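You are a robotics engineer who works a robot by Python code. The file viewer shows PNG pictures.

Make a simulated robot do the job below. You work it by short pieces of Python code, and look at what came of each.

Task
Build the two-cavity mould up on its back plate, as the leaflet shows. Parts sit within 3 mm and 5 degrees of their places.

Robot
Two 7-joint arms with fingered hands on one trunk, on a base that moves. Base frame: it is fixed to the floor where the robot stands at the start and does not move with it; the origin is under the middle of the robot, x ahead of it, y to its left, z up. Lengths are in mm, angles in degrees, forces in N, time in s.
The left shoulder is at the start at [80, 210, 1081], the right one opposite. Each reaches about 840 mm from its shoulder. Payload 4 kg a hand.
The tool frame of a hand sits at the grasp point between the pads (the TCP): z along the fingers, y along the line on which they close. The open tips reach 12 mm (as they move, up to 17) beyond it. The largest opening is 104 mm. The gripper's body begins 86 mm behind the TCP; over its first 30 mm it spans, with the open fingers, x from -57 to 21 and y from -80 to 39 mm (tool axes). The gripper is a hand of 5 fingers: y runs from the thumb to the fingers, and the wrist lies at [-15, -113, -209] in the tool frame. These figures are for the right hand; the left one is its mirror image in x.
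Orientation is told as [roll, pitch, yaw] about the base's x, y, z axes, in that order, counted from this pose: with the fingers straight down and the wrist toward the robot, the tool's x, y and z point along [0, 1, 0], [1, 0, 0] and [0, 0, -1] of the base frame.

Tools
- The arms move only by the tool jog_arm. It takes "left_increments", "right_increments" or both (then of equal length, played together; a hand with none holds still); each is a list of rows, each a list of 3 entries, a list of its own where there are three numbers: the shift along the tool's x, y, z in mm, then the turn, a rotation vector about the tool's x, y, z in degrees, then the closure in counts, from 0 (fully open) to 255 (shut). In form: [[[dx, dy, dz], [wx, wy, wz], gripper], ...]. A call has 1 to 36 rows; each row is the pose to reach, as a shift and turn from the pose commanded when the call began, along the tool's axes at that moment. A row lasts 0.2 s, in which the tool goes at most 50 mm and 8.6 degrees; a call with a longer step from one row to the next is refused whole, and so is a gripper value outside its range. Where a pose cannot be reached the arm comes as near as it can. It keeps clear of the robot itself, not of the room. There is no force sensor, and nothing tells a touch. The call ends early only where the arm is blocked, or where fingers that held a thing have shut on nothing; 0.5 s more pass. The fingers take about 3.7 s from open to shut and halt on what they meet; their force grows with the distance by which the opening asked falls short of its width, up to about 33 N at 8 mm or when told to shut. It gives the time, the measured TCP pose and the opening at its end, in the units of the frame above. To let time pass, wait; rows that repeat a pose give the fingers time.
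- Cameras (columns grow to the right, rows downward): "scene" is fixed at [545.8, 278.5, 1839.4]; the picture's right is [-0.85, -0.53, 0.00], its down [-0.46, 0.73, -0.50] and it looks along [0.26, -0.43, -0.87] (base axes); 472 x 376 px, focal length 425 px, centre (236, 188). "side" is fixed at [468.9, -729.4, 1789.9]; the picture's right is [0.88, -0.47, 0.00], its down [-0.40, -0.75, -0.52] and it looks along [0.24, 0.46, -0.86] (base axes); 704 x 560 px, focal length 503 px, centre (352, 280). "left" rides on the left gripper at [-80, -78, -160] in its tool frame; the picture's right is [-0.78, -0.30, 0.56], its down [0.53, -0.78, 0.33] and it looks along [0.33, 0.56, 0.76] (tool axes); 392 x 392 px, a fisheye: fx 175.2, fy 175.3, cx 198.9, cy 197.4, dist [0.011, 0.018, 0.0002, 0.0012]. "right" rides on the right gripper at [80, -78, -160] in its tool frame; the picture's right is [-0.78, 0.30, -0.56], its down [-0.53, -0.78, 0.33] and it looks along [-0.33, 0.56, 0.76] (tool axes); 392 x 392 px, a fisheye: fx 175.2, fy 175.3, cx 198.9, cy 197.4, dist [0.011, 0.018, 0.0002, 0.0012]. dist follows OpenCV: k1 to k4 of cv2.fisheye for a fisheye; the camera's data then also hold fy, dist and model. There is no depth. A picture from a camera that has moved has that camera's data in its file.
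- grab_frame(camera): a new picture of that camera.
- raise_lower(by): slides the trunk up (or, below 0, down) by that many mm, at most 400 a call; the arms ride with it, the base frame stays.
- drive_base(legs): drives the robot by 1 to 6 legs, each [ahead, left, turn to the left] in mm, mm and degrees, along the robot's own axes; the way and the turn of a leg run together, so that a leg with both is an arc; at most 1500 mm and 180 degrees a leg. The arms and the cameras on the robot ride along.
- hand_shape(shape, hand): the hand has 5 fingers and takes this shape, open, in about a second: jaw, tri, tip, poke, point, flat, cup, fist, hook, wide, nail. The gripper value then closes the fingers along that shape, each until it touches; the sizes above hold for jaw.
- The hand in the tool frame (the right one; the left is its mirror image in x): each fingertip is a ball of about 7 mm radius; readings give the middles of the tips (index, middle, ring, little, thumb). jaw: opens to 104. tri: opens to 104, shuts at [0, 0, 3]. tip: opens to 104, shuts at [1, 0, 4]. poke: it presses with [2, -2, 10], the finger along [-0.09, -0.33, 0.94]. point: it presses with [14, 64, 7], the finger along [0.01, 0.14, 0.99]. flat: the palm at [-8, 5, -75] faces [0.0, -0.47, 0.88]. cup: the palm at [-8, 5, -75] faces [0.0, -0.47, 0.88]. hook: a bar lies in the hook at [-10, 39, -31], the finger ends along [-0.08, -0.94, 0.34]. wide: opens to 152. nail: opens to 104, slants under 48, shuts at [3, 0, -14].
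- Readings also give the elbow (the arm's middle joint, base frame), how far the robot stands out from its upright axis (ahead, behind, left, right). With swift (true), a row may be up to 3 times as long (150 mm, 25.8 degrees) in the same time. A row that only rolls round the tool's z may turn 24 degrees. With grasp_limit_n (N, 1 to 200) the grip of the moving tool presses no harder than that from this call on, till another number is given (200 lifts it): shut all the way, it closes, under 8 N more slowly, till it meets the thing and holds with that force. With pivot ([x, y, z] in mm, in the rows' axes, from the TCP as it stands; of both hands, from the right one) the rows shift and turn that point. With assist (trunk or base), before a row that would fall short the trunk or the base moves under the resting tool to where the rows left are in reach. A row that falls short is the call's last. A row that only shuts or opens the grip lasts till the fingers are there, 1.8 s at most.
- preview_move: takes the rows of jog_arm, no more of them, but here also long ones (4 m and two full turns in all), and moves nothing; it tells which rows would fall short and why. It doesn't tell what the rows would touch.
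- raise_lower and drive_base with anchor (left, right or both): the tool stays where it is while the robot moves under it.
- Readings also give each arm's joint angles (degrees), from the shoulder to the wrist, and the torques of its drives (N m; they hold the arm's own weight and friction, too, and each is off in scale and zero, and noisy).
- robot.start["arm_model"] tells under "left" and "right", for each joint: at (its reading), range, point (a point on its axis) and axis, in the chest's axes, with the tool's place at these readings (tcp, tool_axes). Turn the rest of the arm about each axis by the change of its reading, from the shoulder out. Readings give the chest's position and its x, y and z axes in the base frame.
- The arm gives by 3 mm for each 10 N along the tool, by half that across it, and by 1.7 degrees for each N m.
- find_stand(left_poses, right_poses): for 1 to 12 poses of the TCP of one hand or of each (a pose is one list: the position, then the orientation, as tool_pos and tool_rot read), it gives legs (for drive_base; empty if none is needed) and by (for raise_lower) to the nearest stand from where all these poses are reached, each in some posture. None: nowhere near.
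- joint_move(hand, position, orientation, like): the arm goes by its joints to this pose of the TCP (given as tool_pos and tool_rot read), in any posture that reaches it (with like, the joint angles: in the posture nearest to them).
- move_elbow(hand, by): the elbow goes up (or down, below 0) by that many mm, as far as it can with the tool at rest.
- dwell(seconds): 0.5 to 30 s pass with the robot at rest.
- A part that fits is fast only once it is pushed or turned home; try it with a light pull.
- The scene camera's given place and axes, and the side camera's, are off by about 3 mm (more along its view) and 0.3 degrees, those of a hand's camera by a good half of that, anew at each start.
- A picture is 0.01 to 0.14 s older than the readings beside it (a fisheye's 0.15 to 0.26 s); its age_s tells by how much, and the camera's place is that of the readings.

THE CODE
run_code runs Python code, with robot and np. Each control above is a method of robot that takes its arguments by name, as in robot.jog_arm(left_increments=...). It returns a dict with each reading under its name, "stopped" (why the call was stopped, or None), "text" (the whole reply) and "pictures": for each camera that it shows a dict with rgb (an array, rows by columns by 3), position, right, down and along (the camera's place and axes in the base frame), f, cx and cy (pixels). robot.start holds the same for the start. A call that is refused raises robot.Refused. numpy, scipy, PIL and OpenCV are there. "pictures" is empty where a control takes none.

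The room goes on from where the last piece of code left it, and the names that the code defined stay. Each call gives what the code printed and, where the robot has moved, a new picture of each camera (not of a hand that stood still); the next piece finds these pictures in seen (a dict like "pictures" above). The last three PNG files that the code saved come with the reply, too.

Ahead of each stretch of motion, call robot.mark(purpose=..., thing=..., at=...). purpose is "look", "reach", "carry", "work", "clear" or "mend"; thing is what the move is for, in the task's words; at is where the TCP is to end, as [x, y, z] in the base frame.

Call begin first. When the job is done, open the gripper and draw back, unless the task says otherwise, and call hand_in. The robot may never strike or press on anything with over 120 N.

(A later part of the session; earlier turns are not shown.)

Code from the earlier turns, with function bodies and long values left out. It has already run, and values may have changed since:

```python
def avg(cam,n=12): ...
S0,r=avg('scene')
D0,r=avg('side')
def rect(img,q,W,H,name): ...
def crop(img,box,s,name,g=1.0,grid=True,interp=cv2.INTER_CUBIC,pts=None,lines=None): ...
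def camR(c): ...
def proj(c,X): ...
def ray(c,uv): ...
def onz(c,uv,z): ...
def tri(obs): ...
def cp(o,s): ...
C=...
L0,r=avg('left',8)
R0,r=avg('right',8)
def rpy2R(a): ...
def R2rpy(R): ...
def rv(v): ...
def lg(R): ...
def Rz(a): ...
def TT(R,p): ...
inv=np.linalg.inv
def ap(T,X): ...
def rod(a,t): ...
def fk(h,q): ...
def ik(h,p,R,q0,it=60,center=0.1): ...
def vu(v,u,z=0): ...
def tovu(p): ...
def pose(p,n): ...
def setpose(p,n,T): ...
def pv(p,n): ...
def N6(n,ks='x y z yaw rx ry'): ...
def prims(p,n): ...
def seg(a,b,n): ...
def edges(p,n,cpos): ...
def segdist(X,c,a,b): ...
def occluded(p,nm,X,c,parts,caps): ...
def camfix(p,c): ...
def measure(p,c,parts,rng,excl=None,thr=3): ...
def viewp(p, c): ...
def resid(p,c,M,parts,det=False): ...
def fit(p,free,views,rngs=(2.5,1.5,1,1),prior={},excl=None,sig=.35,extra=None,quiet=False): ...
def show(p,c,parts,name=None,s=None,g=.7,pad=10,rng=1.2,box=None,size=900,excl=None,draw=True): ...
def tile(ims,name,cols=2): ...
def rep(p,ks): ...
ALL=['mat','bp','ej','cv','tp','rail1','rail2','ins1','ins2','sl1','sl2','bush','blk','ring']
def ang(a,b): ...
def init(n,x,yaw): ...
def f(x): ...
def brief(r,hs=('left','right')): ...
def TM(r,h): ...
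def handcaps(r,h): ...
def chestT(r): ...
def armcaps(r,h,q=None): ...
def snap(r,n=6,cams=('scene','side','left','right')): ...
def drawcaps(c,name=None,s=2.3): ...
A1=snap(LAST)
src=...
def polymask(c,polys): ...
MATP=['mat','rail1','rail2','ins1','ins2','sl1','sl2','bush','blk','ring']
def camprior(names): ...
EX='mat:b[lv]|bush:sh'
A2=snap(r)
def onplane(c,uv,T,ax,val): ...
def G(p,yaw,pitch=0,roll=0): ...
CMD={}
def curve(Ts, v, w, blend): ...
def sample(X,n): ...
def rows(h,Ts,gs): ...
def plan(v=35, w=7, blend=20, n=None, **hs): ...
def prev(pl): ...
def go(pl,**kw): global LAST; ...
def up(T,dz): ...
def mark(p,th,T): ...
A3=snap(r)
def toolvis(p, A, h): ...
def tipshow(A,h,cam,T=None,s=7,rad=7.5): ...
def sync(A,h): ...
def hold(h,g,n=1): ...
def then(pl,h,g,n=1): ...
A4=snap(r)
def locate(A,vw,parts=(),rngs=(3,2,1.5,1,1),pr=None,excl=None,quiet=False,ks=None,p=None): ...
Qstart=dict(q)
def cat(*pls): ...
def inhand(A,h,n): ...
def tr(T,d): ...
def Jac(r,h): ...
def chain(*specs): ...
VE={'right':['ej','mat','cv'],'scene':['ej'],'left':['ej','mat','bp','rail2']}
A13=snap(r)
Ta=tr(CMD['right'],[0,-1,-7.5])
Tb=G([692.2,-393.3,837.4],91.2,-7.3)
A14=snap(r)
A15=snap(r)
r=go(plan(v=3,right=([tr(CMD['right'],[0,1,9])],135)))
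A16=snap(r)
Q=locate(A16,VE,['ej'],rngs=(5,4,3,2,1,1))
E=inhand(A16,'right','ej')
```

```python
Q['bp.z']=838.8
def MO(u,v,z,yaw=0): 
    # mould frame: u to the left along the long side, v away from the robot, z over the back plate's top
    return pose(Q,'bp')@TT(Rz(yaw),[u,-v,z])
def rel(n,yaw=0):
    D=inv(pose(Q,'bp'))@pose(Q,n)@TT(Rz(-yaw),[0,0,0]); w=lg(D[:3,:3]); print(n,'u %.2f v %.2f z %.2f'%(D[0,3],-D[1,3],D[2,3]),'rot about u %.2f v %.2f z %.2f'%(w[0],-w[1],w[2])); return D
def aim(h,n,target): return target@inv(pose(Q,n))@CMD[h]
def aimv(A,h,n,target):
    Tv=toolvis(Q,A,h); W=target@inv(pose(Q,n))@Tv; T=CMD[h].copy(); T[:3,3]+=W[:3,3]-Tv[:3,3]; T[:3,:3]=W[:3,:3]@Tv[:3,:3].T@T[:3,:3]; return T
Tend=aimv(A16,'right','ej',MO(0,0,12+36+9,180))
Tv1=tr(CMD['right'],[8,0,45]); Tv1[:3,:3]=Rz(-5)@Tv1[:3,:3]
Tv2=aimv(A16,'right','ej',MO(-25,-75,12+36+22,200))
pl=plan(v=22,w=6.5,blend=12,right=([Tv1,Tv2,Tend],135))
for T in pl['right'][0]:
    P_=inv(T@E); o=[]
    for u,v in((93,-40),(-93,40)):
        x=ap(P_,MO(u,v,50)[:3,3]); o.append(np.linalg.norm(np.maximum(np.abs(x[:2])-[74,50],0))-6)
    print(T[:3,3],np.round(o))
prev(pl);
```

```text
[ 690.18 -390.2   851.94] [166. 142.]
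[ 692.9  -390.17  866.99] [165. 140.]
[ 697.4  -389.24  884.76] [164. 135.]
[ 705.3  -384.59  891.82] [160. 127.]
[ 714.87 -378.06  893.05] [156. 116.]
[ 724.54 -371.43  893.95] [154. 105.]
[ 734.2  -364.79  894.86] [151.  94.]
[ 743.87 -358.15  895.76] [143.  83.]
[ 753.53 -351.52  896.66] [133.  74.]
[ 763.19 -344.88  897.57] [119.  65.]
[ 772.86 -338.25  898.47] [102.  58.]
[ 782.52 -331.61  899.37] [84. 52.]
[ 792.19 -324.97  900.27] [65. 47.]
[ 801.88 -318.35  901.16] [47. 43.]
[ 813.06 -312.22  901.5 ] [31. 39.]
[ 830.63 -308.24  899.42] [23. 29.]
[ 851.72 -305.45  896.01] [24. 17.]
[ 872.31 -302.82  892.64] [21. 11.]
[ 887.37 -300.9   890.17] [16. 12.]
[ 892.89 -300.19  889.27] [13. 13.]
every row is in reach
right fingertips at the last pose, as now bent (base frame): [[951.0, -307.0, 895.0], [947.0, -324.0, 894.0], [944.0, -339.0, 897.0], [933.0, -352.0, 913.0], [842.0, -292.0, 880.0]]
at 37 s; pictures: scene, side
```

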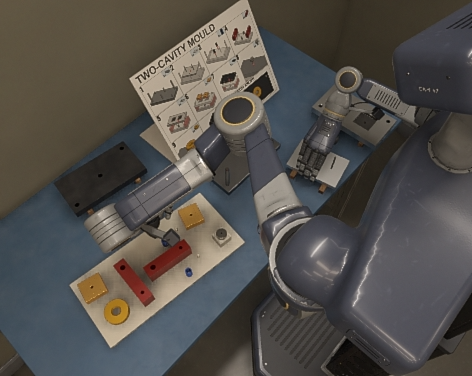

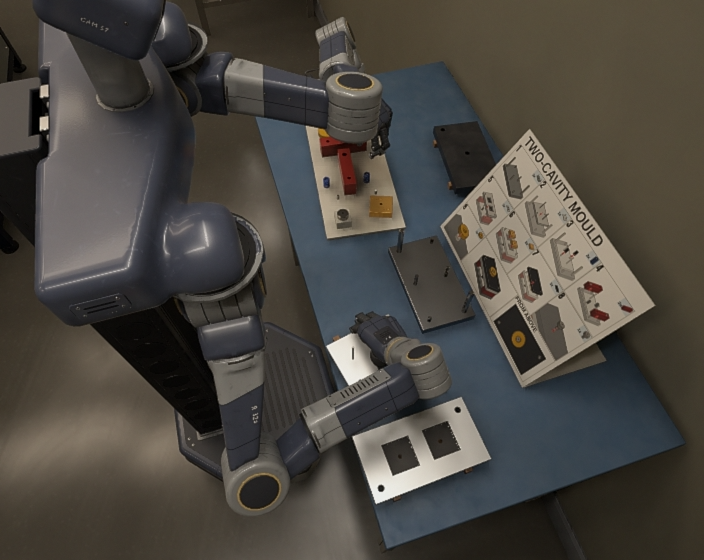

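```python
r=go(pl); A17=snap(r)
setpose(Q,'ej',TM(r,'right')@E)
VE2={'right':['ej','bp','mat'],'side':['ej'],'scene':['ej'],'left':['ej','mat','bp','rail2']}
Q=locate(A17,VE2,['ej'],rngs=(4,3,2,1,1)); E=inhand(A17,'right','ej'); rel('ej',180)
tile([show(Q,A17[c],['ej','bp'],size=850) for c in('right','left','side','scene')],'a.png',2)
```

```text
t 42.2 stopped None base [436.5, -133.7, -11.1] chest [440.2, -134.3, 1240.5]
right [892.8, -301.1, 890.2] [-0.2, -7.7, -11.3] w 93.6 wide 
  tips [[6.1, 57.3, 3.4], [-11.2, 56.2, 4.4], [-26.6, 56.5, 0.3], [-42.1, 52.2, -16.0], [0.7, -53.8, 2.8]] 
  q [92.1, -19.9, -105.0, 107.4, -25.6, -66.9, 6.3] tau [-1.46, -5.74, -2.47, 7.84, -0.1, 1.62, -0.21] elbow [476.5, -258.2, 953.8]
   right meas-cmd [-0.09 -0.91  0.93] [-0.06 -0.18 -0.24]
!! ["right joints allow a turn about the tool's z of: [90.0, -30.0]"]
fit n [412, 148, 0, 980] rms px [0.254, 0.166, 0, 0.252]
  ej [ 892.97 -302.43  896.87 -101.4     0.47   -1.13] sd [0.11 0.09 0.14 0.1  0.15 0.13]
  R17 [-0.11 -0.22 -0.59  0.17 -0.01 -0.01] sd [0.19 0.23 0.18 0.03 0.06 0.05]
  L17 [ 1.62  0.   -0.73  0.12  0.08 -0.03] sd [0.23 0.18 0.1  0.02 0.03 0.04]
  tool right [ 892.51 -299.08  889.79] [ -0.12  -7.64 -11.32] vis-cmd [-0.38  1.12  0.52] [ 0.03 -0.13 -0.24]
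  tool left [911.32  21.88 949.87] [  0.08  -0.3  -75.  ] vis-cmd [ 0.36  1.44 -0.22] [-0.27 -0.16 -0.  ]
in hand ej [-3.21  2.04 -6.86] tilt [1.01 7.15] xdir 179.94
ej u 0.39 v -1.19 z 58.07 rot about u -0.47 v -1.13 z -0.06
at 42 s; pictures: scene, right, side, a.png
```

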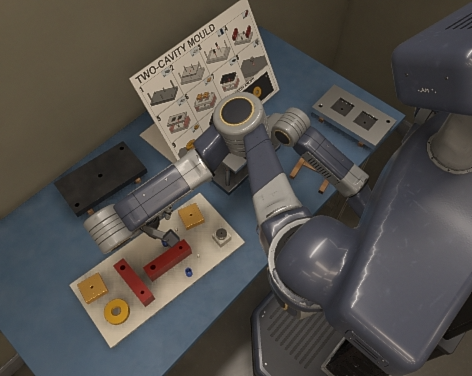

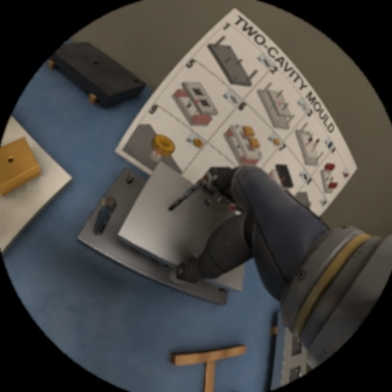

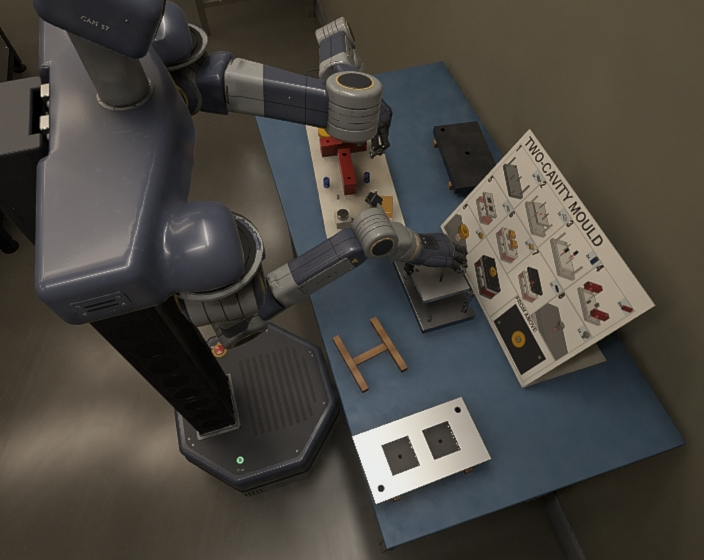

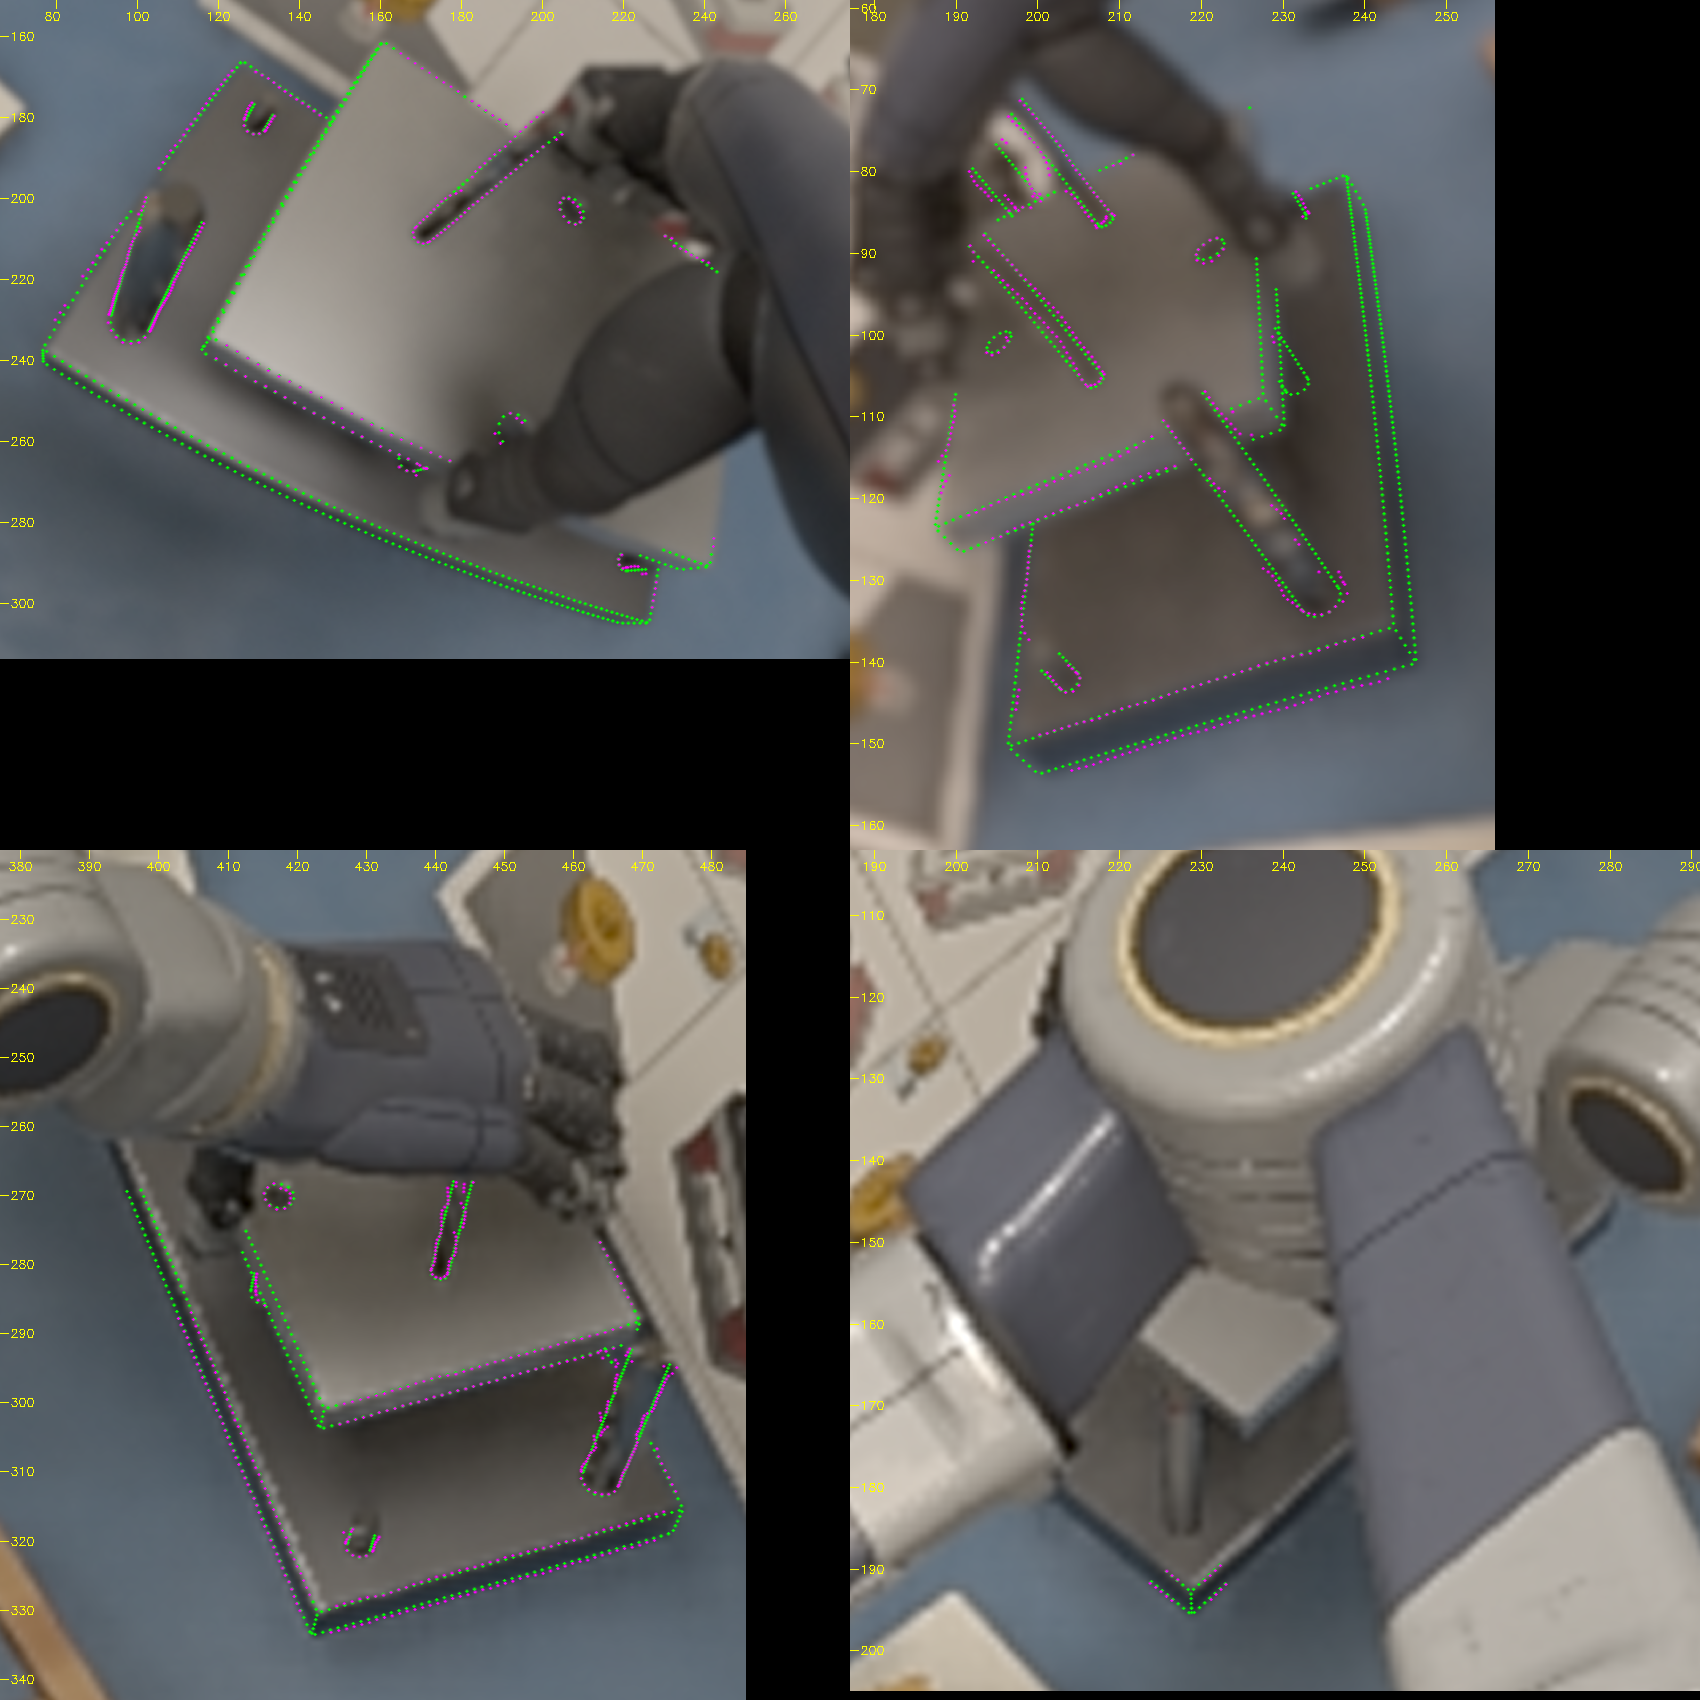

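```python
old="out.append((nm+'t%d'%i,*seg((*a,z1),(*b,z1),m),True));"
new="""ch=p.get(n.rstrip('12')+'_c',0); nn=np.array([(1,0),(0,1),(-1,0),(0,-1)][i]); dd=[L,W][i%2]/2-c[:2]@nn
                fi=.5 if vis[i] else (1. if dd>c[2]-z1 else 0.)
                out.append((nm+('t%d' if not vis[i] else 't%df')%i,*seg((*(a-nn*ch*fi),z1-ch*(1-fi)),(*(b-nn*ch*fi),z1-ch*(1-fi)),m),True));"""
assert old in src; src=src.replace(old,new); exec(src)
def freeze(c,p,parts): c['frozen']={k:p[k] for n in parts for k in N6(n)}
MOV=[n for n in ALL if n not in('bp','mat','blk')]
for c in [S0,D0,L0,R0]+[A[k] for A in(A1,A2,A3,A4) for k in('left','right','side','scene')]: freeze(c,Qstart,MOV)
Q['bp_c']=1.0
VB=[(S0,['bp']),(D0,['bp']),(A1['left'],MATP+['tp','bp']),(A1['right'],['bp','ej','cv']),(A3['left'],MATP+['bp','ej']),(A17['right'],['bp','mat','tp','ins2','cv']),(A17['left'],MATP+['bp'])]
CP=camprior(['L1','R1','L3','R17','L17'])
fb=N6('bp','x y z yaw')+['bp_L','bp_W','bp_c','bp_pr','bp_gr','bp_dr']
for ex in('bp:b(l|v|t.f)','bp:b'):
    q=fit(Q,fb+list(CP),VB,rngs=(1.5,1,1),prior={**{k:3 for k in fb},**CP},excl=EX+'|'+ex); rep(q,fb)
    for n in ['L1','R1','L3','R17','L17']: print(n,pv(q,n))
    if ex!='bp:b': q1=q
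tile([crop(A17['right']['avg'],(70,160,150,250),8,None,.6),crop(A17['left']['avg'],(180,70,260,160),8,None,.6),crop(A1['right']['avg'],(20,165,100,255),8,None,.6)],'a.png',3)
tile([show(q1,c,['bp'],size=620,excl='bp:b(l|v|t.f)') for c,_ in VB[:6]],'b.png',3)
```

```text
fit n [398, 386, 1628, 929, 1822, 615, 1370] rms px [0.215, 0.215, 0.196, 0.11, 0.198, 0.129, 0.202]
bp.x=894.27(0.06)  bp.y=-302.87(0.06)  bp.z=839.66(0.22)  bp.yaw=78.77(0.03)  bp_L=220.81(0.37)  bp_W=118.43(0.20)  bp_c=1.32(0.38)  bp_pr=5.99(0.04)  bp_gr=3.91(0.08)  bp_dr=3.95(0.10)
L1 [ 0.65 -0.37  0.11 -0.02 -0.02  0.02]
R1 [-0.24  0.24 -1.01 -0.03  0.05 -0.01]
L3 [ 0.79  0.37 -0.05 -0.08  0.02 -0.04]
R17 [-0.85 -0.78  0.35  0.01  0.02  0.01]
L17 [ 1.42 -0.27 -0.5   0.12  0.03  0.02]
fit n [289, 281, 1465, 840, 1750, 570, 1348] rms px [0.241, 0.198, 0.196, 0.099, 0.199, 0.127, 0.203]
bp.x=894.18(0.06)  bp.y=-302.91(0.06)  bp.z=839.74(0.22)  bp.yaw=78.75(0.03)  bp_L=220.00(3.00)  bp_W=120.00(3.00)  bp_c=1.00(3.00)  bp_pr=5.99(0.04)  bp_gr=3.92(0.08)  bp_dr=3.93(0.10)
L1 [ 1.43 -0.31  0.15  0.03 -0.02 -0.04]
R1 [-0.41  0.08 -0.82 -0.05  0.03 -0.02]
L3 [ 0.77  0.34 -0.03 -0.08  0.02 -0.03]
R17 [-0.79 -0.8   0.39  0.01  0.03 -0.  ]
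L17 [ 1.44 -0.26 -0.52  0.12  0.03  0.01]
at 42 s; pictures: a.png, b.png
```

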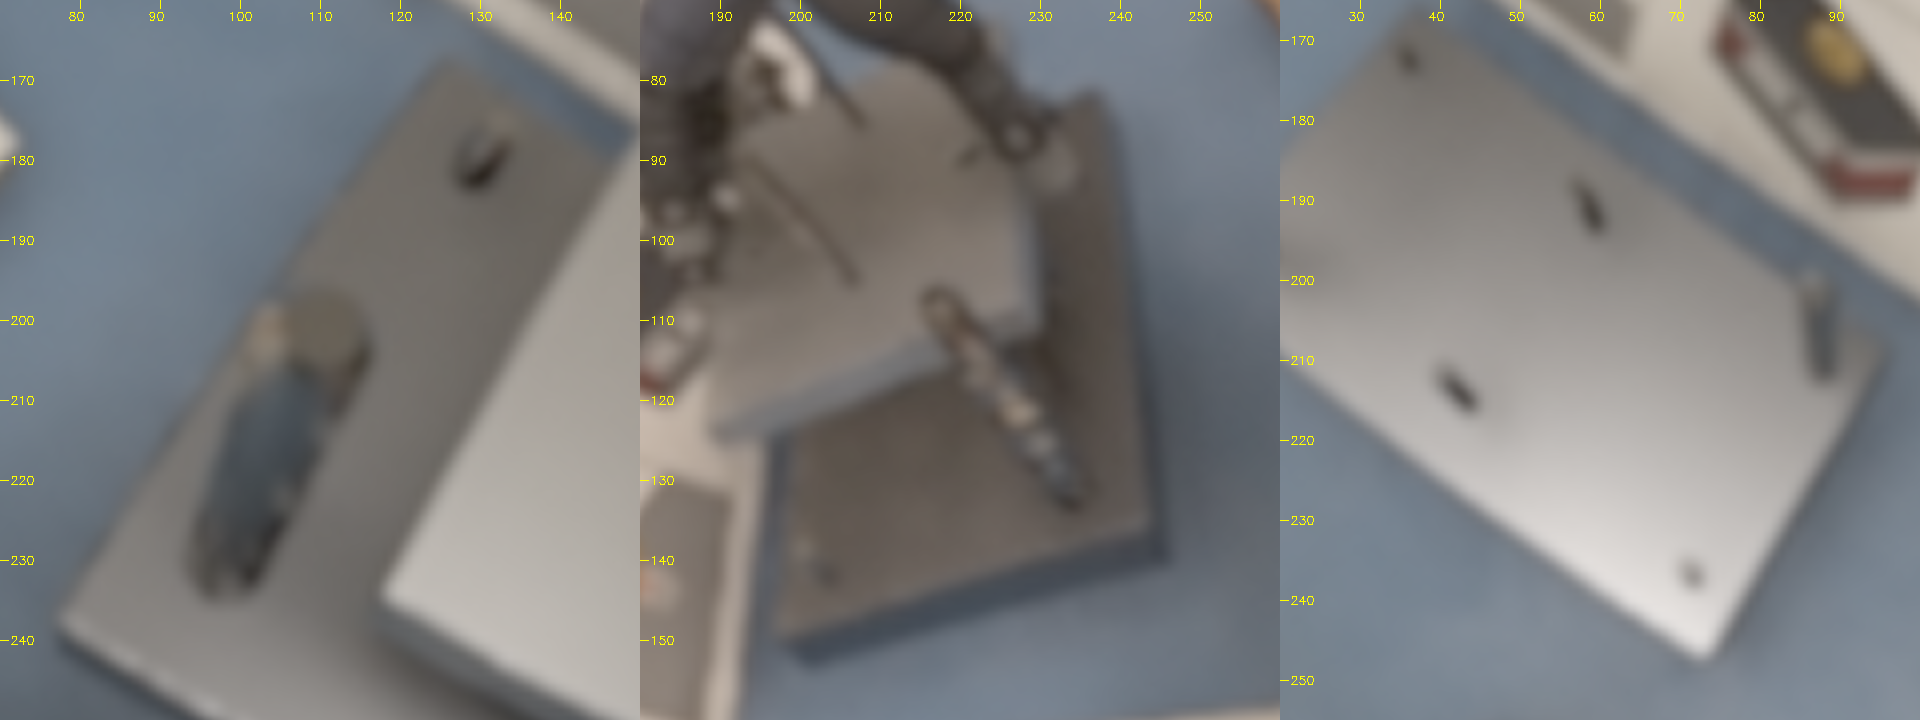

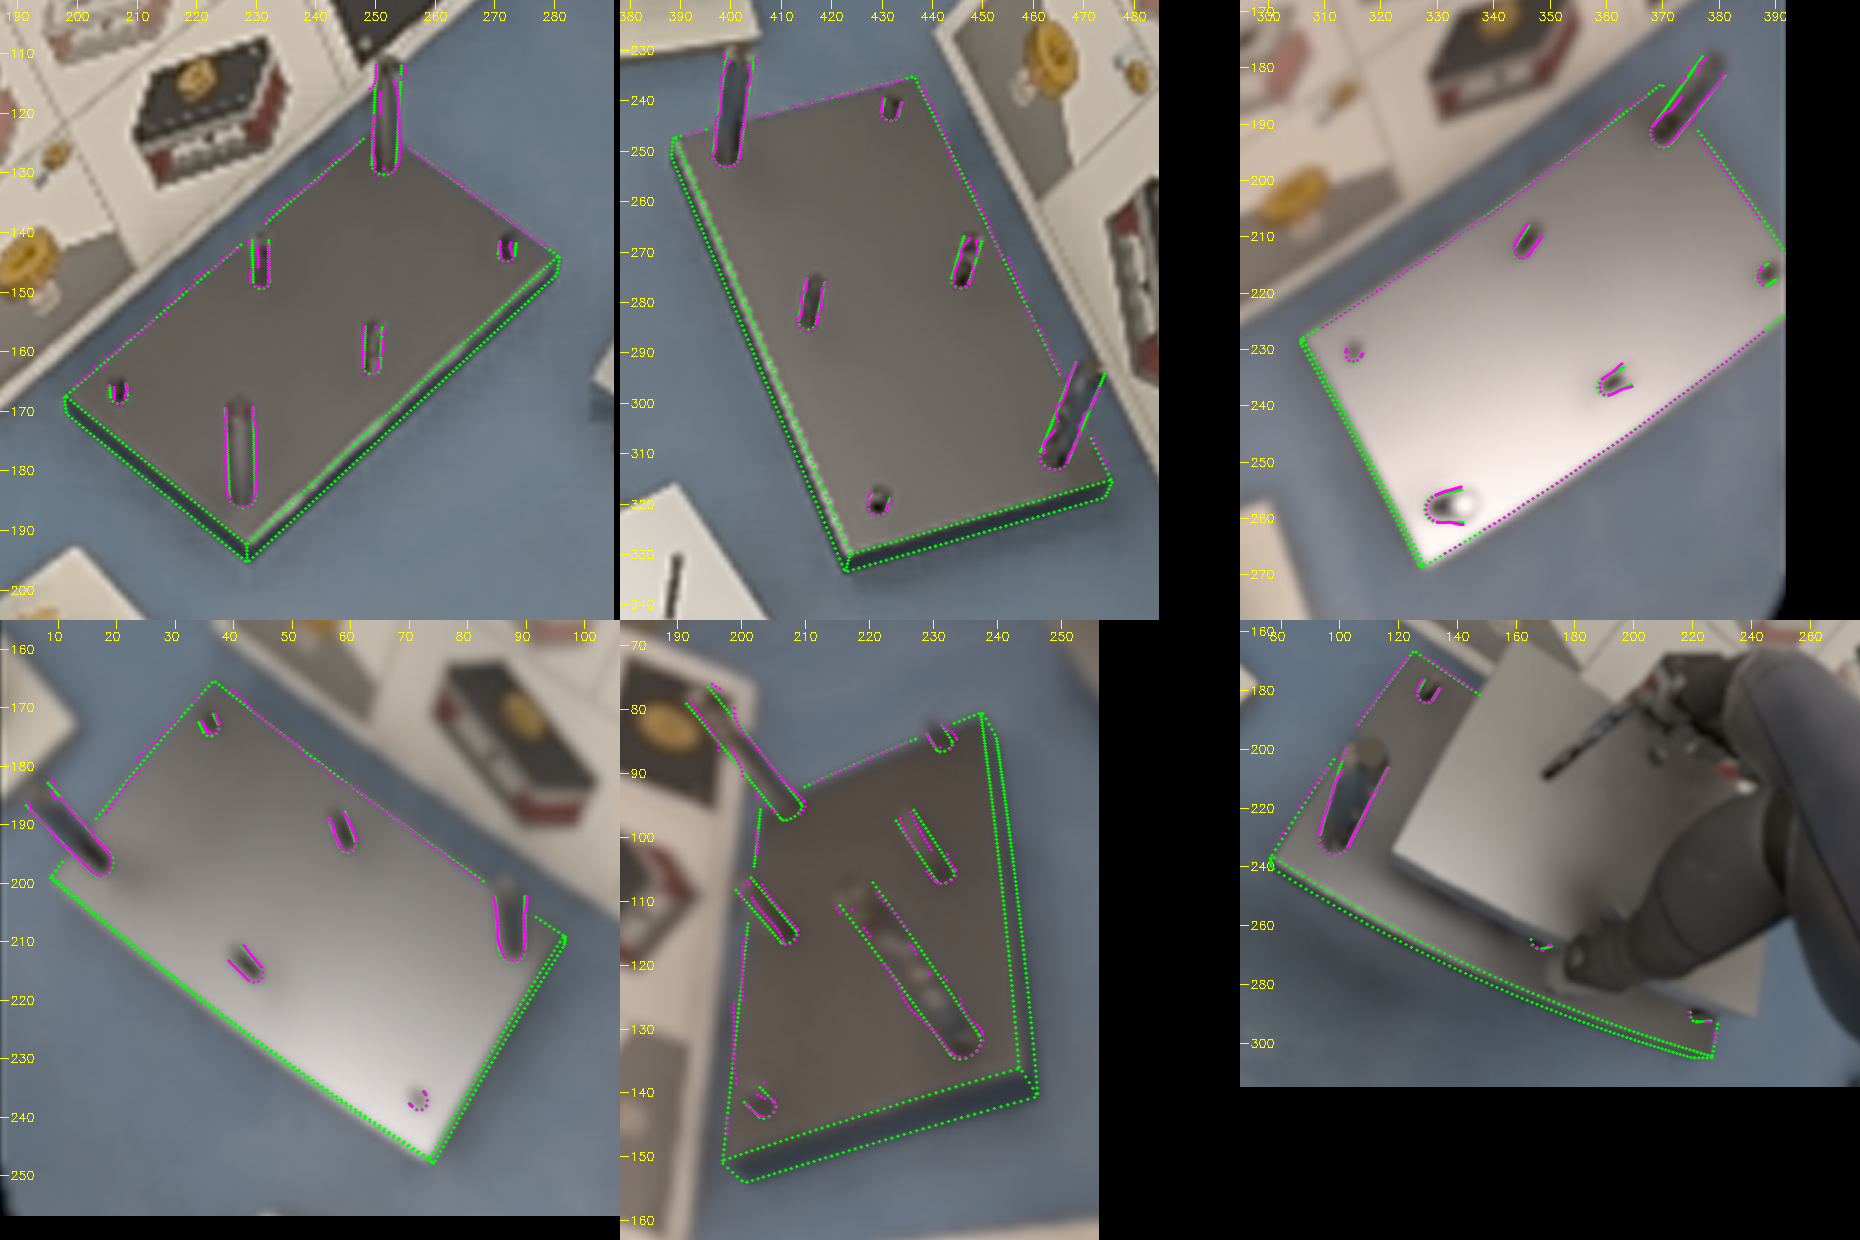

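```python
Q=q; Q.update({'bp.z':839.3,'bp_pr':6,'bp_gr':4,'bp_dr':4,'bp_c':2,'bp_ph':77})
EX='mat:b[lv]|bush:sh|bp:b|leaf:b[lv]'
src=src.replace("if k=='mat': return","if k in('mat','leaf'): return").replace("(0 if n=='mat' else","(0 if n in('mat','leaf') else"); exec(src)
LF=np.array([tri([(camfix(Q,S0),C[k][0]),(camfix(Q,D0),C[k][1])])[0] for k in('lf_a','lf_c','lf_d')])
ex_=LF[2]-LF[1]; ey=LF[2]-LF[0]; Q.update(leaf_L=np.linalg.norm(ex_),leaf_W=np.linalg.norm(ey),leaf_H=3,leaf_c=0); ex_/=np.linalg.norm(ex_); ey-=ex_*(ey@ex_); ey/=np.linalg.norm(ey)
setpose(Q,'leaf',TT(np.c_[ex_,ey,np.cross(ex_,ey)],(LF[0]+LF[1])/2)); ALL.append('leaf'); D0.pop('mask')
Q=fit(Q,N6('leaf')+['leaf_L','leaf_W'],[(c,['leaf']) for c in(S0,D0,A1['left'],A1['right'],A3['left'],A17['right'])],rngs=(3,2,1,1),excl=EX); rep(Q,N6('leaf')+['leaf_L','leaf_W'])
REF=['bp','mat','leaf','tp','cv','ins2','rail1','rail2']
Q=locate(A17,{'right':['ej']+REF,'side':['ej'],'left':['ej']+REF},['ej']); E=inhand(A17,'right','ej'); rel('ej',180)
for vw in({'right':['ej']+REF},{'side':['ej'],'left':['ej']+REF}):
    q=locate(A17,vw,['ej'],quiet=True); Qs=Q;Q=q;rel('ej',180);Q=Qs
print(tri([(camfix(Q,A17['right']),np.array([110.3,201.2])),(camfix(Q,A17['left']),np.array([217.5,108]))]),MO(93,-40,0)[:3,3])
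```

```text
fit n [536, 571, 383, 578, 546, 377] rms px [0.11, 0.069, 0.187, 0.18, 0.198, 0.148]
leaf.x=1038.58(0.03)  leaf.y=-401.60(0.03)  leaf.z=954.75(0.06)  leaf.yaw=79.11(0.01)  leaf.rx=-59.89(0.02)  leaf.ry=-0.03(0.01)  leaf_L=420.63(0.06)  leaf_W=300.80(0.09)
fit n [1099, 149, 1767] rms px [0.135, 0.221, 0.187]
  ej [ 893.81 -302.19  896.17 -101.79    0.62   -1.32] sd [0.09 0.09 0.14 0.09 0.15 0.13]
  R17 [-0.59 -0.75  0.42 -0.03  0.07 -0.05] sd [0.09 0.07 0.06 0.01 0.01 0.02]
  L17 [ 1.97  0.03 -0.74  0.1   0.07 -0.11] sd [0.11 0.09 0.05 0.01 0.01 0.02]
  tool right [ 893.74 -298.83  889.12] [ -0.2   -7.62 -11.11] vis-cmd [ 0.85  1.36 -0.15] [-0.04 -0.1  -0.04]
  tool left [911.26  21.96 949.81] [  0.14  -0.33 -74.95] vis-cmd [ 0.3   1.52 -0.29] [-0.29 -0.22  0.05]
in hand ej [-3.3   1.64 -6.88] tilt [1.13 6.99] xdir -179.49
ej u 0.63 v -0.50 z 56.87 rot about u -0.62 v -1.32 z -0.54
ej u 0.71 v 0.09 z 56.54 rot about u -0.76 v -1.42 z -0.16
ej u 0.19 v -1.51 z 57.75 rot about u -0.06 v -0.97 z 0.19
(array([ 873.17, -204.03,  916.9 ]), array([-0.37,  0.67, -0.3 ,  0.01])) [ 873.08 -203.9   839.3 ]
at 42 s; pictures: none, as the robot has not moved
```

```python
def resrep(c,parts,p=None,rng=1.2):
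    p=p or Q; M=measure(p,c,parts,rng,EX); d=resid(p,c,M,parts,True)
    print(c['corr'],'  '.join('%s %.2f±%.2f(%d)'%(k,np.median(v),v.std(),len(v)) for k,v in d.items() if len(v)>3))
for k in('right','left','side'): resrep(A17[k],['ej','bp','leaf'])
tile([show(Q,A17[c],['ej','bp'],size=950,excl=EX,pad=3) for c in('left','side')],'a.png',2)
show(Q,A17['right'],['ej']+REF,'b.png',size=1500,excl=EX)
```

```text
['R', 'R17'] ej:bt1 0.07±0.25(22)  ej:bt3f -0.02±0.27(24)  ej:bl3 -0.09±0.14(24)  ej:pin1s1 -0.06±0.20(28)  ej:pin1s-1 0.17±0.34(28)  ej:pin1low -0.18±0.09(6)  ej:h0 -0.23±0.50(12)  ej:h1 -0.01±0.37(6)  bp:pil0s1 0.05±0.11(39)  bp:pil0s-1 0.01±0.31(37)  bp:pil0low -0.06±0.17(9)  bp:g0low -0.71±0.60(5)  bp:dw0s1 -0.11±0.02(6)  bp:dw0s-1 0.56±0.12(6)  bp:dw0low -0.12±0.24(6)  leaf:bt0 -0.04±0.06(121)  leaf:bt1 0.04±0.08(29)  leaf:bt2 0.05±0.08(59)  leaf:bt3 0.00±0.05(168)
['L', 'L17'] ej:bt0 0.21±0.35(8)  ej:bt1 -0.16±0.44(16)  ej:bt2f 0.04±0.25(25)  ej:bl2 -0.55±0.20(24)  ej:pin0s1 0.07±0.13(27)  ej:pin0s-1 0.19±0.24(23)  ej:pin0low -0.79±0.59(6)  ej:pin1s1 0.50±0.69(29)  ej:pin1s-1 -0.37±0.70(25)  ej:pin1low -0.42±0.46(6)  ej:h0 -0.06±0.16(6)  ej:h1 0.04±0.26(11)  bp:pil0s1 0.22±0.63(16)  bp:pil0s-1 0.01±0.51(24)  bp:pil0low 0.09±0.32(9)  bp:pil1s1 0.14±0.53(11)  bp:pil1s-1 0.59±0.83(13)  bp:dw0s-1 -0.29±0.10(5)  bp:dw0low -0.04±0.22(6)  bp:dw1s1 0.24±0.05(6)  leaf:bt0f 0.00±0.08(121)  leaf:bt1 -0.10±0.10(57)  leaf:bt2 0.01±0.17(81)  leaf:bt3 -0.07±0.08(168)
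['D'] ej:bt0f 0.14±0.09(36)  ej:bl0 0.10±0.07(36)  ej:bt1 -0.08±0.03(10)  ej:pin0s1 -0.16±0.42(24)  ej:pin0s-1 0.12±0.29(25)  ej:pin0low -0.11±0.12(6)  ej:h1 -0.17±0.46(12)  bp:pil1s1 -0.09±0.38(39)  bp:pil1s-1 0.21±0.40(34)  bp:pil1low -0.03±0.12(9)  bp:g0s-1 -0.48±0.10(6)  bp:g0low -0.47±0.44(4)  bp:dw1s1 0.20±0.13(6)  bp:dw1s-1 -0.19±0.36(6)  bp:dw1low 0.05±0.10(6)  leaf:bt0 0.06±0.06(121)  leaf:bt1 -0.01±0.06(107)  leaf:bt2f 0.04±0.06(121)  leaf:bt3f -0.01±0.04(168)
at 42 s; pictures: a.png, b.png
```

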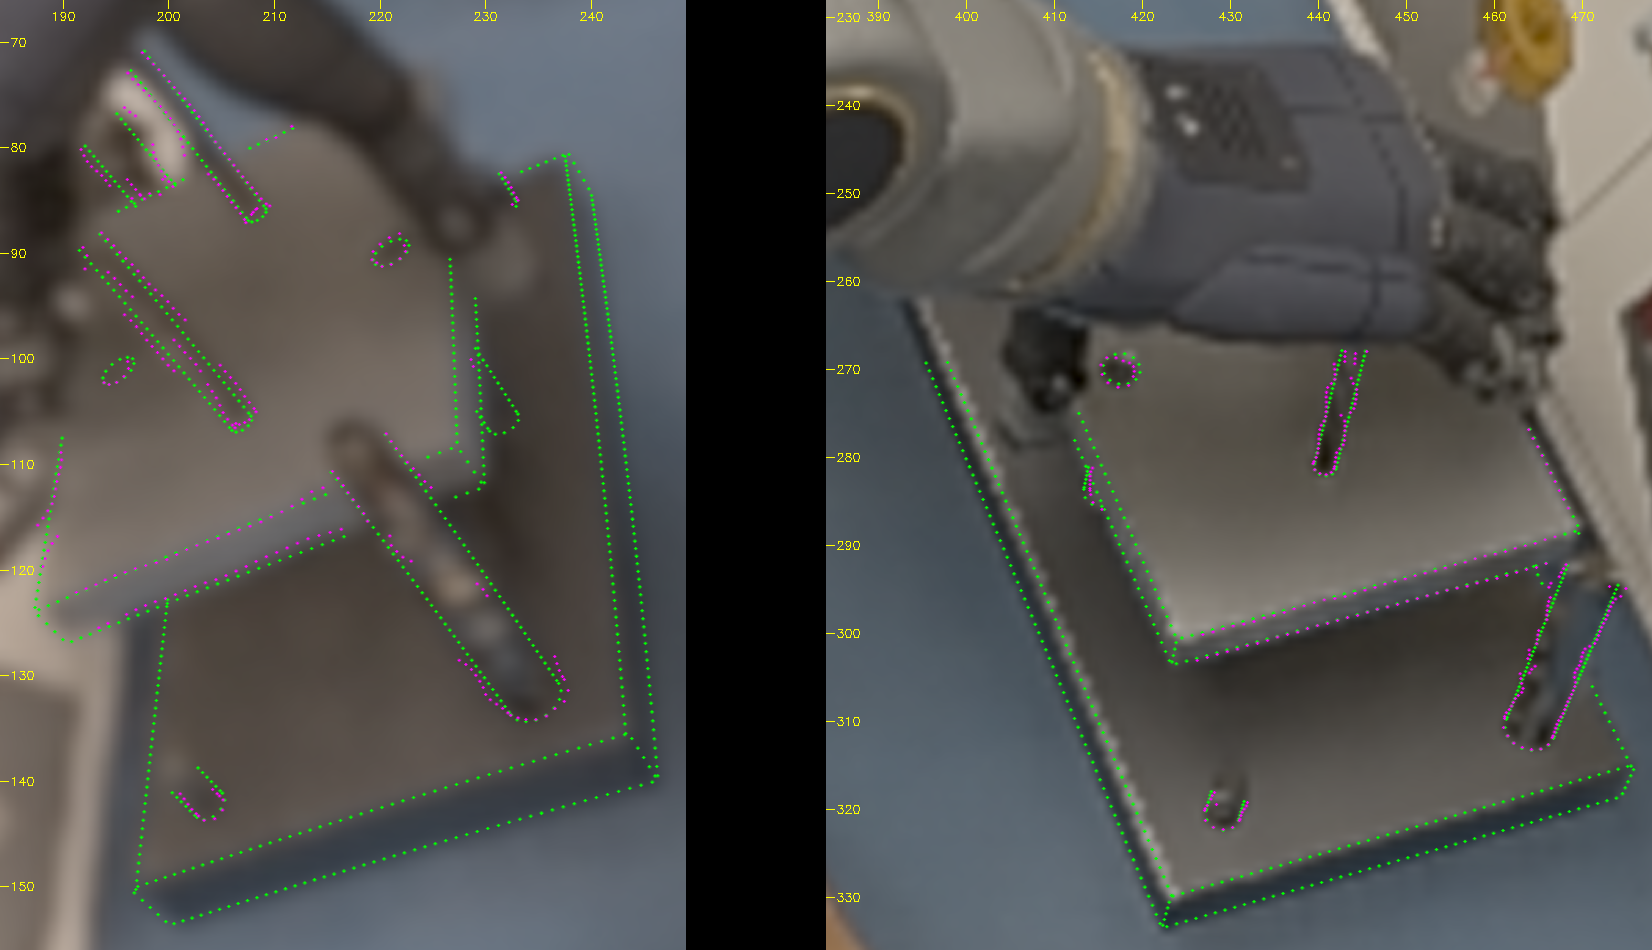

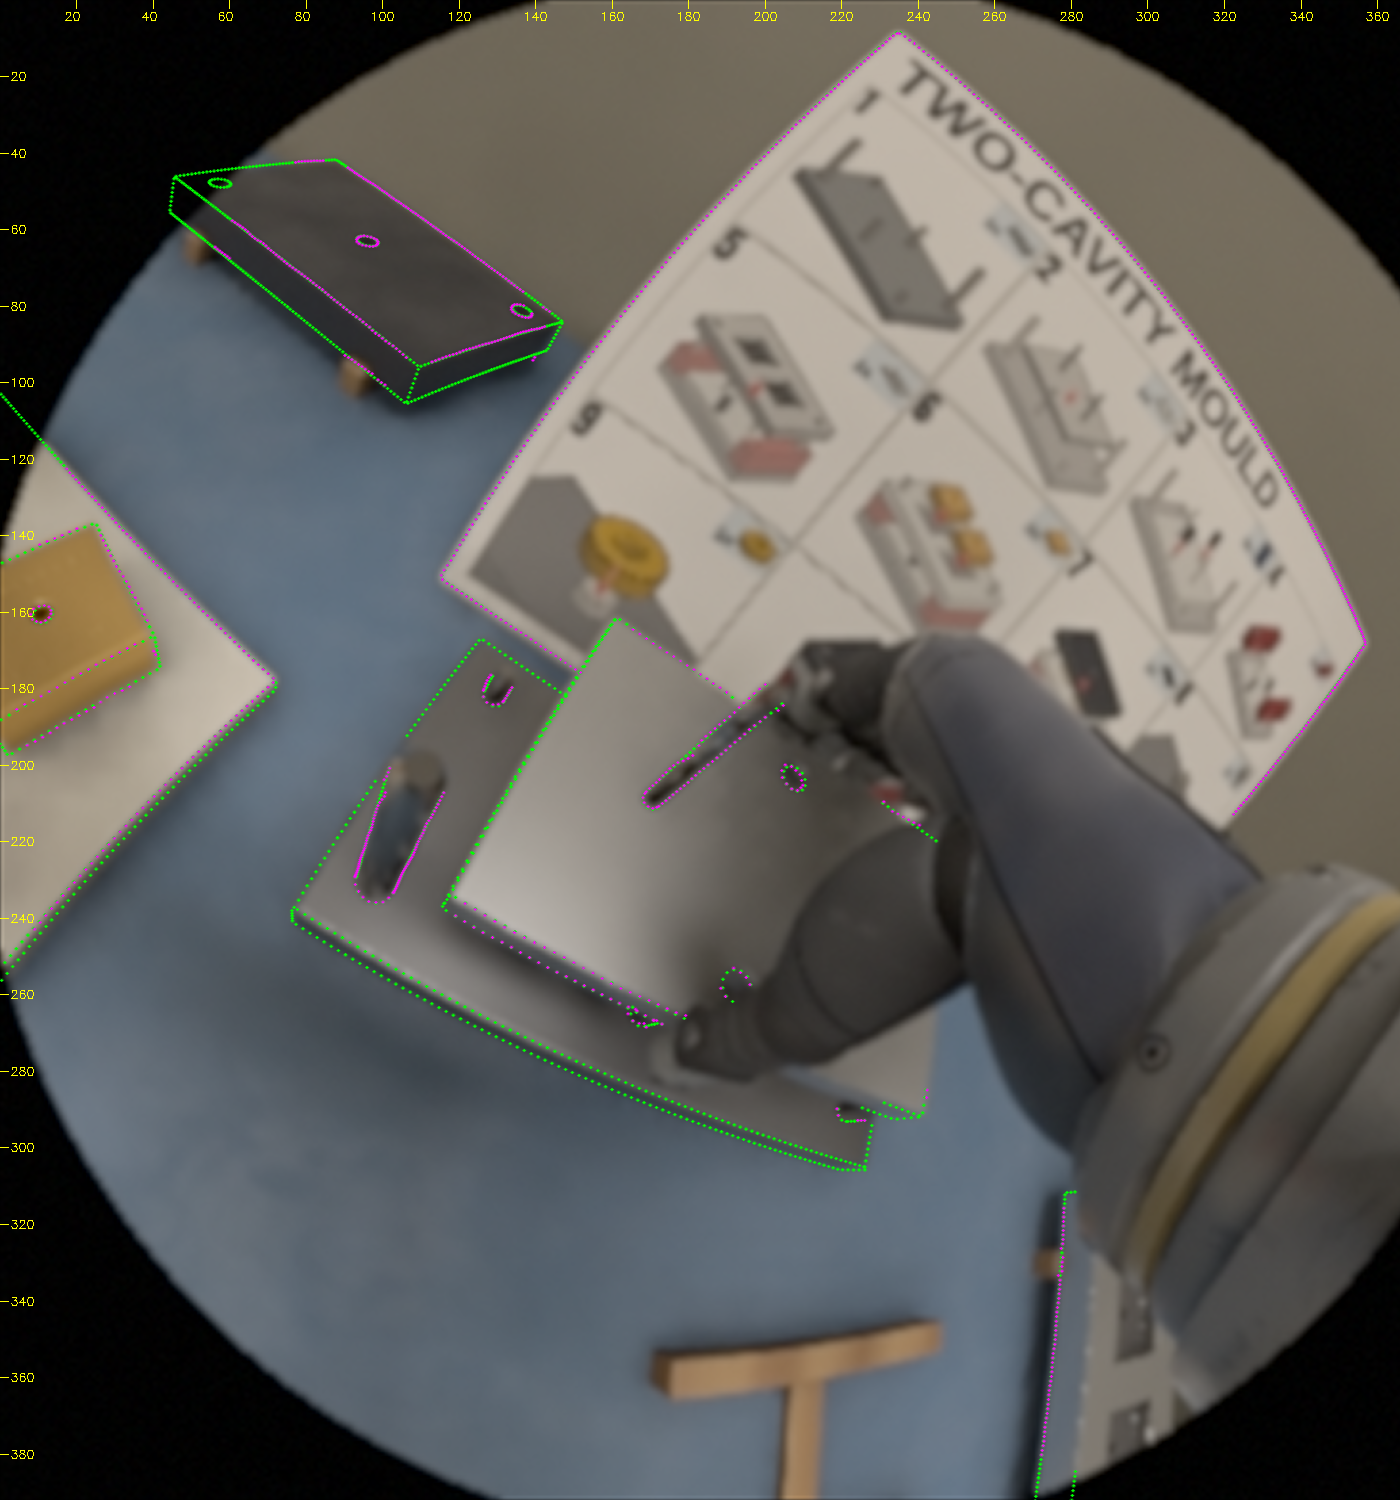

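```python
old="        for nm,X,Tn,v in E:\n            if excl"
new="""        for i in range(4):
            a,b=n+':bt%df'%i,n+':bl%d'%i
            if a in UV and b in UV and n not in('mat','leaf'):
                m=len(UV[a])//2; t=UV[a][m+1]-UV[a][m-1]; t/=np.linalg.norm(t); e=UV[b][m]-UV[a][m]
                if abs(t[0]*e[1]-t[1]*e[0])<.8: UV.pop(b); E=[e for e in E if e[0]!=b]
        for nm,X,Tn,v in E:
            if excl"""
assert old in src; src=src.replace(old,new); exec(src)
# sizes of the ejector plate from the views in which it lay still
VS=[(S0,['ej']),(D0,['ej']),(A1['right'],['ej']),(A3['right'],['ej']),(A4['right'],['ej'])]
for c,_ in VS: c['_f']=c.pop('frozen')
q=dict(Q); setpose(q,'ej',pose(Qstart,'ej')); fe=N6('ej','x y z yaw')+['ej_L','ej_W','ej_H','ej_pr','ej_hr']
q=fit(q,fe,VS,rngs=(1,1),excl=EX); rep(q,fe)
for c,_ in VS: c['frozen']=c.pop('_f')
Q.update({k:q[k] for k in('ej_L','ej_W','ej_pr','ej_hr')})
for vw in({'right':['ej']+REF},{'right':['ej']+REF,'side':['ej']},{'right':['ej']+REF,'side':['ej'],'left':['ej']+REF}):
    Q=locate(A17,vw,['ej'],quiet=True); rel('ej',180); E=inhand(A17,'right','ej')
resrep(A17['right'],['ej'])
```

```text
fit n [380, 242, 299, 236, 164] rms px [0.119, 0.107, 0.079, 0.153, 0.155]
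ej.x=692.68(0.03)  ej.y=-391.09(0.04)  ej.z=847.01(0.10)  ej.yaw=0.73(0.04)  ej_L=147.43(0.09)  ej_W=100.18(0.12)  ej_H=11.85(0.35)  ej_pr=2.52(0.03)  ej_hr=4.39(0.07)
ej u 0.80 v 0.11 z 56.79 rot about u -0.56 v -1.29 z 0.13
in hand ej [-3.2   2.13 -6.8 ] tilt [1.08 7.05] xdir 179.85
ej u 0.67 v -0.18 z 56.18 rot about u -1.03 v -1.46 z -0.56
in hand ej [-3.32  1.83 -6.23] tilt [1.25 6.6 ] xdir -179.5
ej u 0.68 v -0.50 z 56.88 rot about u -0.58 v -1.16 z -0.38
in hand ej [-3.26  1.67 -6.89] tilt [0.97 7.03] xdir -179.63
['R', 'R17'] ej:bt1 0.10±0.31(24)  ej:bt2f -0.02±0.34(33)  ej:bt3f -0.03±0.24(24)  ej:bl3 -0.13±0.12(24)  ej:pin1s1 -0.05±0.19(28)  ej:pin1s-1 0.35±0.35(28)  ej:pin1low -0.13±0.08(6)  ej:h0 -0.17±0.44(12)  ej:h1 0.01±0.42(6)
at 42 s; pictures: none, as the robot has not moved
```

```python
def setrel(n,u,v,z,ru,rv_,rz,yaw=0): setpose(Q,n,pose(Q,'bp')@TT(rv([ru,-rv_,rz])@Rz(yaw),[u,-v,z]))
setrel('ej',.72,-.1,56.8,-.55,-1.2,-.1,180)
T=aimv(A17,'right','ej',MO(0,0,12+37,180))
r=go(plan(v=5,right=([T],135))); A18=snap(r)
setpose(Q,'ej',MO(0,0,49,180))
for vw in({'right':['ej']+REF,'side':['ej'],'left':['ej']+REF},{'right':['ej']+REF}):
    Q=locate(A18,vw,['ej'],quiet=True); rel('ej',180); E=inhand(A18,'right','ej')
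print(toolvis(Q,A18,'right')[:3,3]-CMD['right'][:3,3])
```

```text
t 43.5 stopped None base [436.5, -133.7, -11.1] chest [440.2, -134.3, 1240.5]
right [892.7, -301.9, 883.6] [0.7, -7.4, -11.2] w 93.6 wide 
  tips [[6.1, 57.3, 3.4], [-11.2, 56.2, 4.4], [-26.6, 56.5, 0.3], [-42.1, 52.2, -16.0], [0.7, -53.8, 2.8]] 
  q [91.8, -19.1, -104.0, 106.5, -23.9, -65.8, 6.6] tau [-1.32, -5.7, -2.53, 7.84, -0.2, 1.65, -0.18] elbow [474.8, -260.0, 956.8]
   right meas-cmd [-0.1  -1.14  2.05] [-0.41 -0.36 -0.12]
!! ["right joints allow a turn about the tool's z of: [90.0, -30.0]"]
ej u -0.53 v -0.18 z 49.81 rot about u 0.04 v -0.09 z -0.02
in hand ej [-3.19  1.7  -7.37] tilt [0.85 7.25] xdir -179.98
ej u -0.47 v 0.33 z 49.18 rot about u -0.08 v -0.19 z 0.11
in hand ej [-3.2   2.02 -6.83] tilt [0.93 7.16] xdir 179.87
[ 1.11  0.78 -0.06]
at 43 s; pictures: scene, right, side
```

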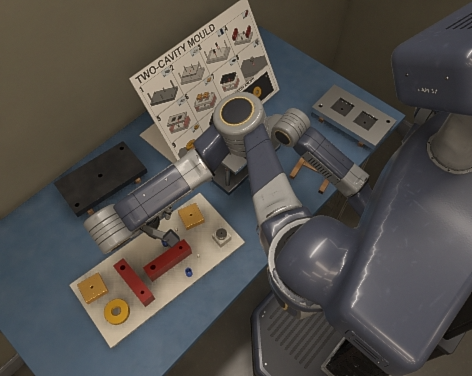

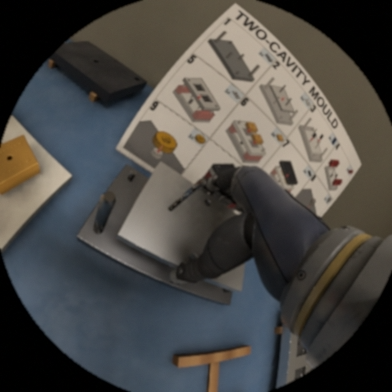

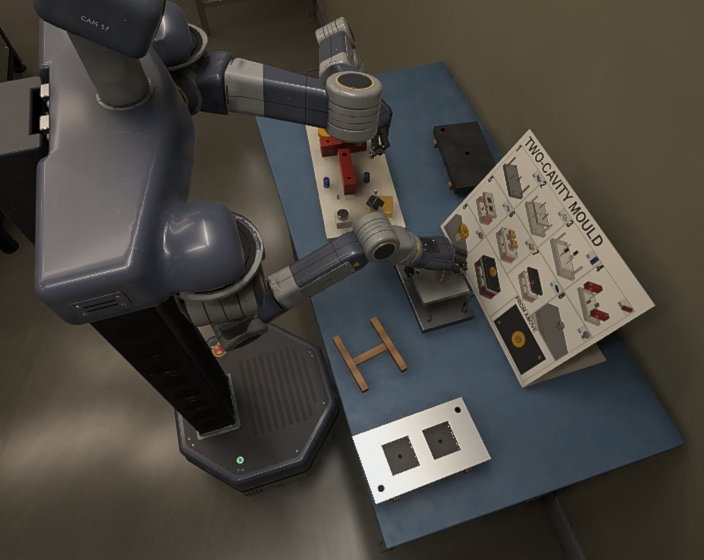

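```python
def dm(u,v,z): return pose(Q,'bp')[:3,:3]@np.array([u,-v,z])
c=CMD['right']
r=go({'right':([tr(c,dm(.5,-.15,-z)) for z in(.7,2.5,5,7.5,9)],[135]*5)}); A19=snap(r)
setpose(Q,'ej',MO(0,0,41,180))
for vw in({'right':['ej']+REF,'side':['ej'],'left':['ej']+REF},{'right':['ej']+REF}):
    Q=locate(A19,vw,['ej'],quiet=True); rel('ej',180); E=inhand(A19,'right','ej')
print(toolvis(Q,A19,'right')[:3,3]-CMD['right'][:3,3])
print(ap(inv(pose(Q,'bp'))@toolvis(Q,A19,'right'),r['right_fingertips']))
```

```text
t 44.8 stopped None base [436.5, -133.7, -11.1] chest [440.2, -134.4, 1240.5]
right [892.7, -301.2, 872.7] [1.0, -7.0, -11.0] w 93.6 wide 
  tips [[6.1, 57.3, 3.4], [-11.2, 56.2, 4.4], [-28.9, 56.0, 1.5], [-42.1, 52.2, -16.0], [0.7, -53.8, 2.8]] 
  q [90.9, -18.0, -102.9, 105.3, -22.7, -64.6, 7.2] tau [-1.2, -6.11, -2.59, 7.92, -0.2, 1.61, -0.23] elbow [473.2, -263.6, 954.2]
   right meas-cmd [-0.05 -0.96  0.15] [-0.04 -0.03  0.11]
!! ["right joints allow a turn about the tool's z of: [90.0, -30.0]"]
ej u -0.31 v 0.18 z 40.01 rot about u 0.11 v 0.82 z 0.18
in hand ej [-3.25  1.94 -6.65] tilt [0.2 7. ] xdir -179.76
ej u -0.19 v 0.49 z 40.10 rot about u 0.10 v 0.29 z 0.30
in hand ej [-3.21  2.14 -6.87] tilt [0.72 7.02] xdir -179.95
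[ 1.23  0.57 -0.17]
[[  9.61 -56.42  36.73]
 [ -7.68 -55.58  35.3 ]
 [-25.43 -55.17  37.85]
 [-38.97 -49.38  54.52]
 [  3.6   53.89  23.8 ]]
at 45 s; pictures: scene, right, side
```

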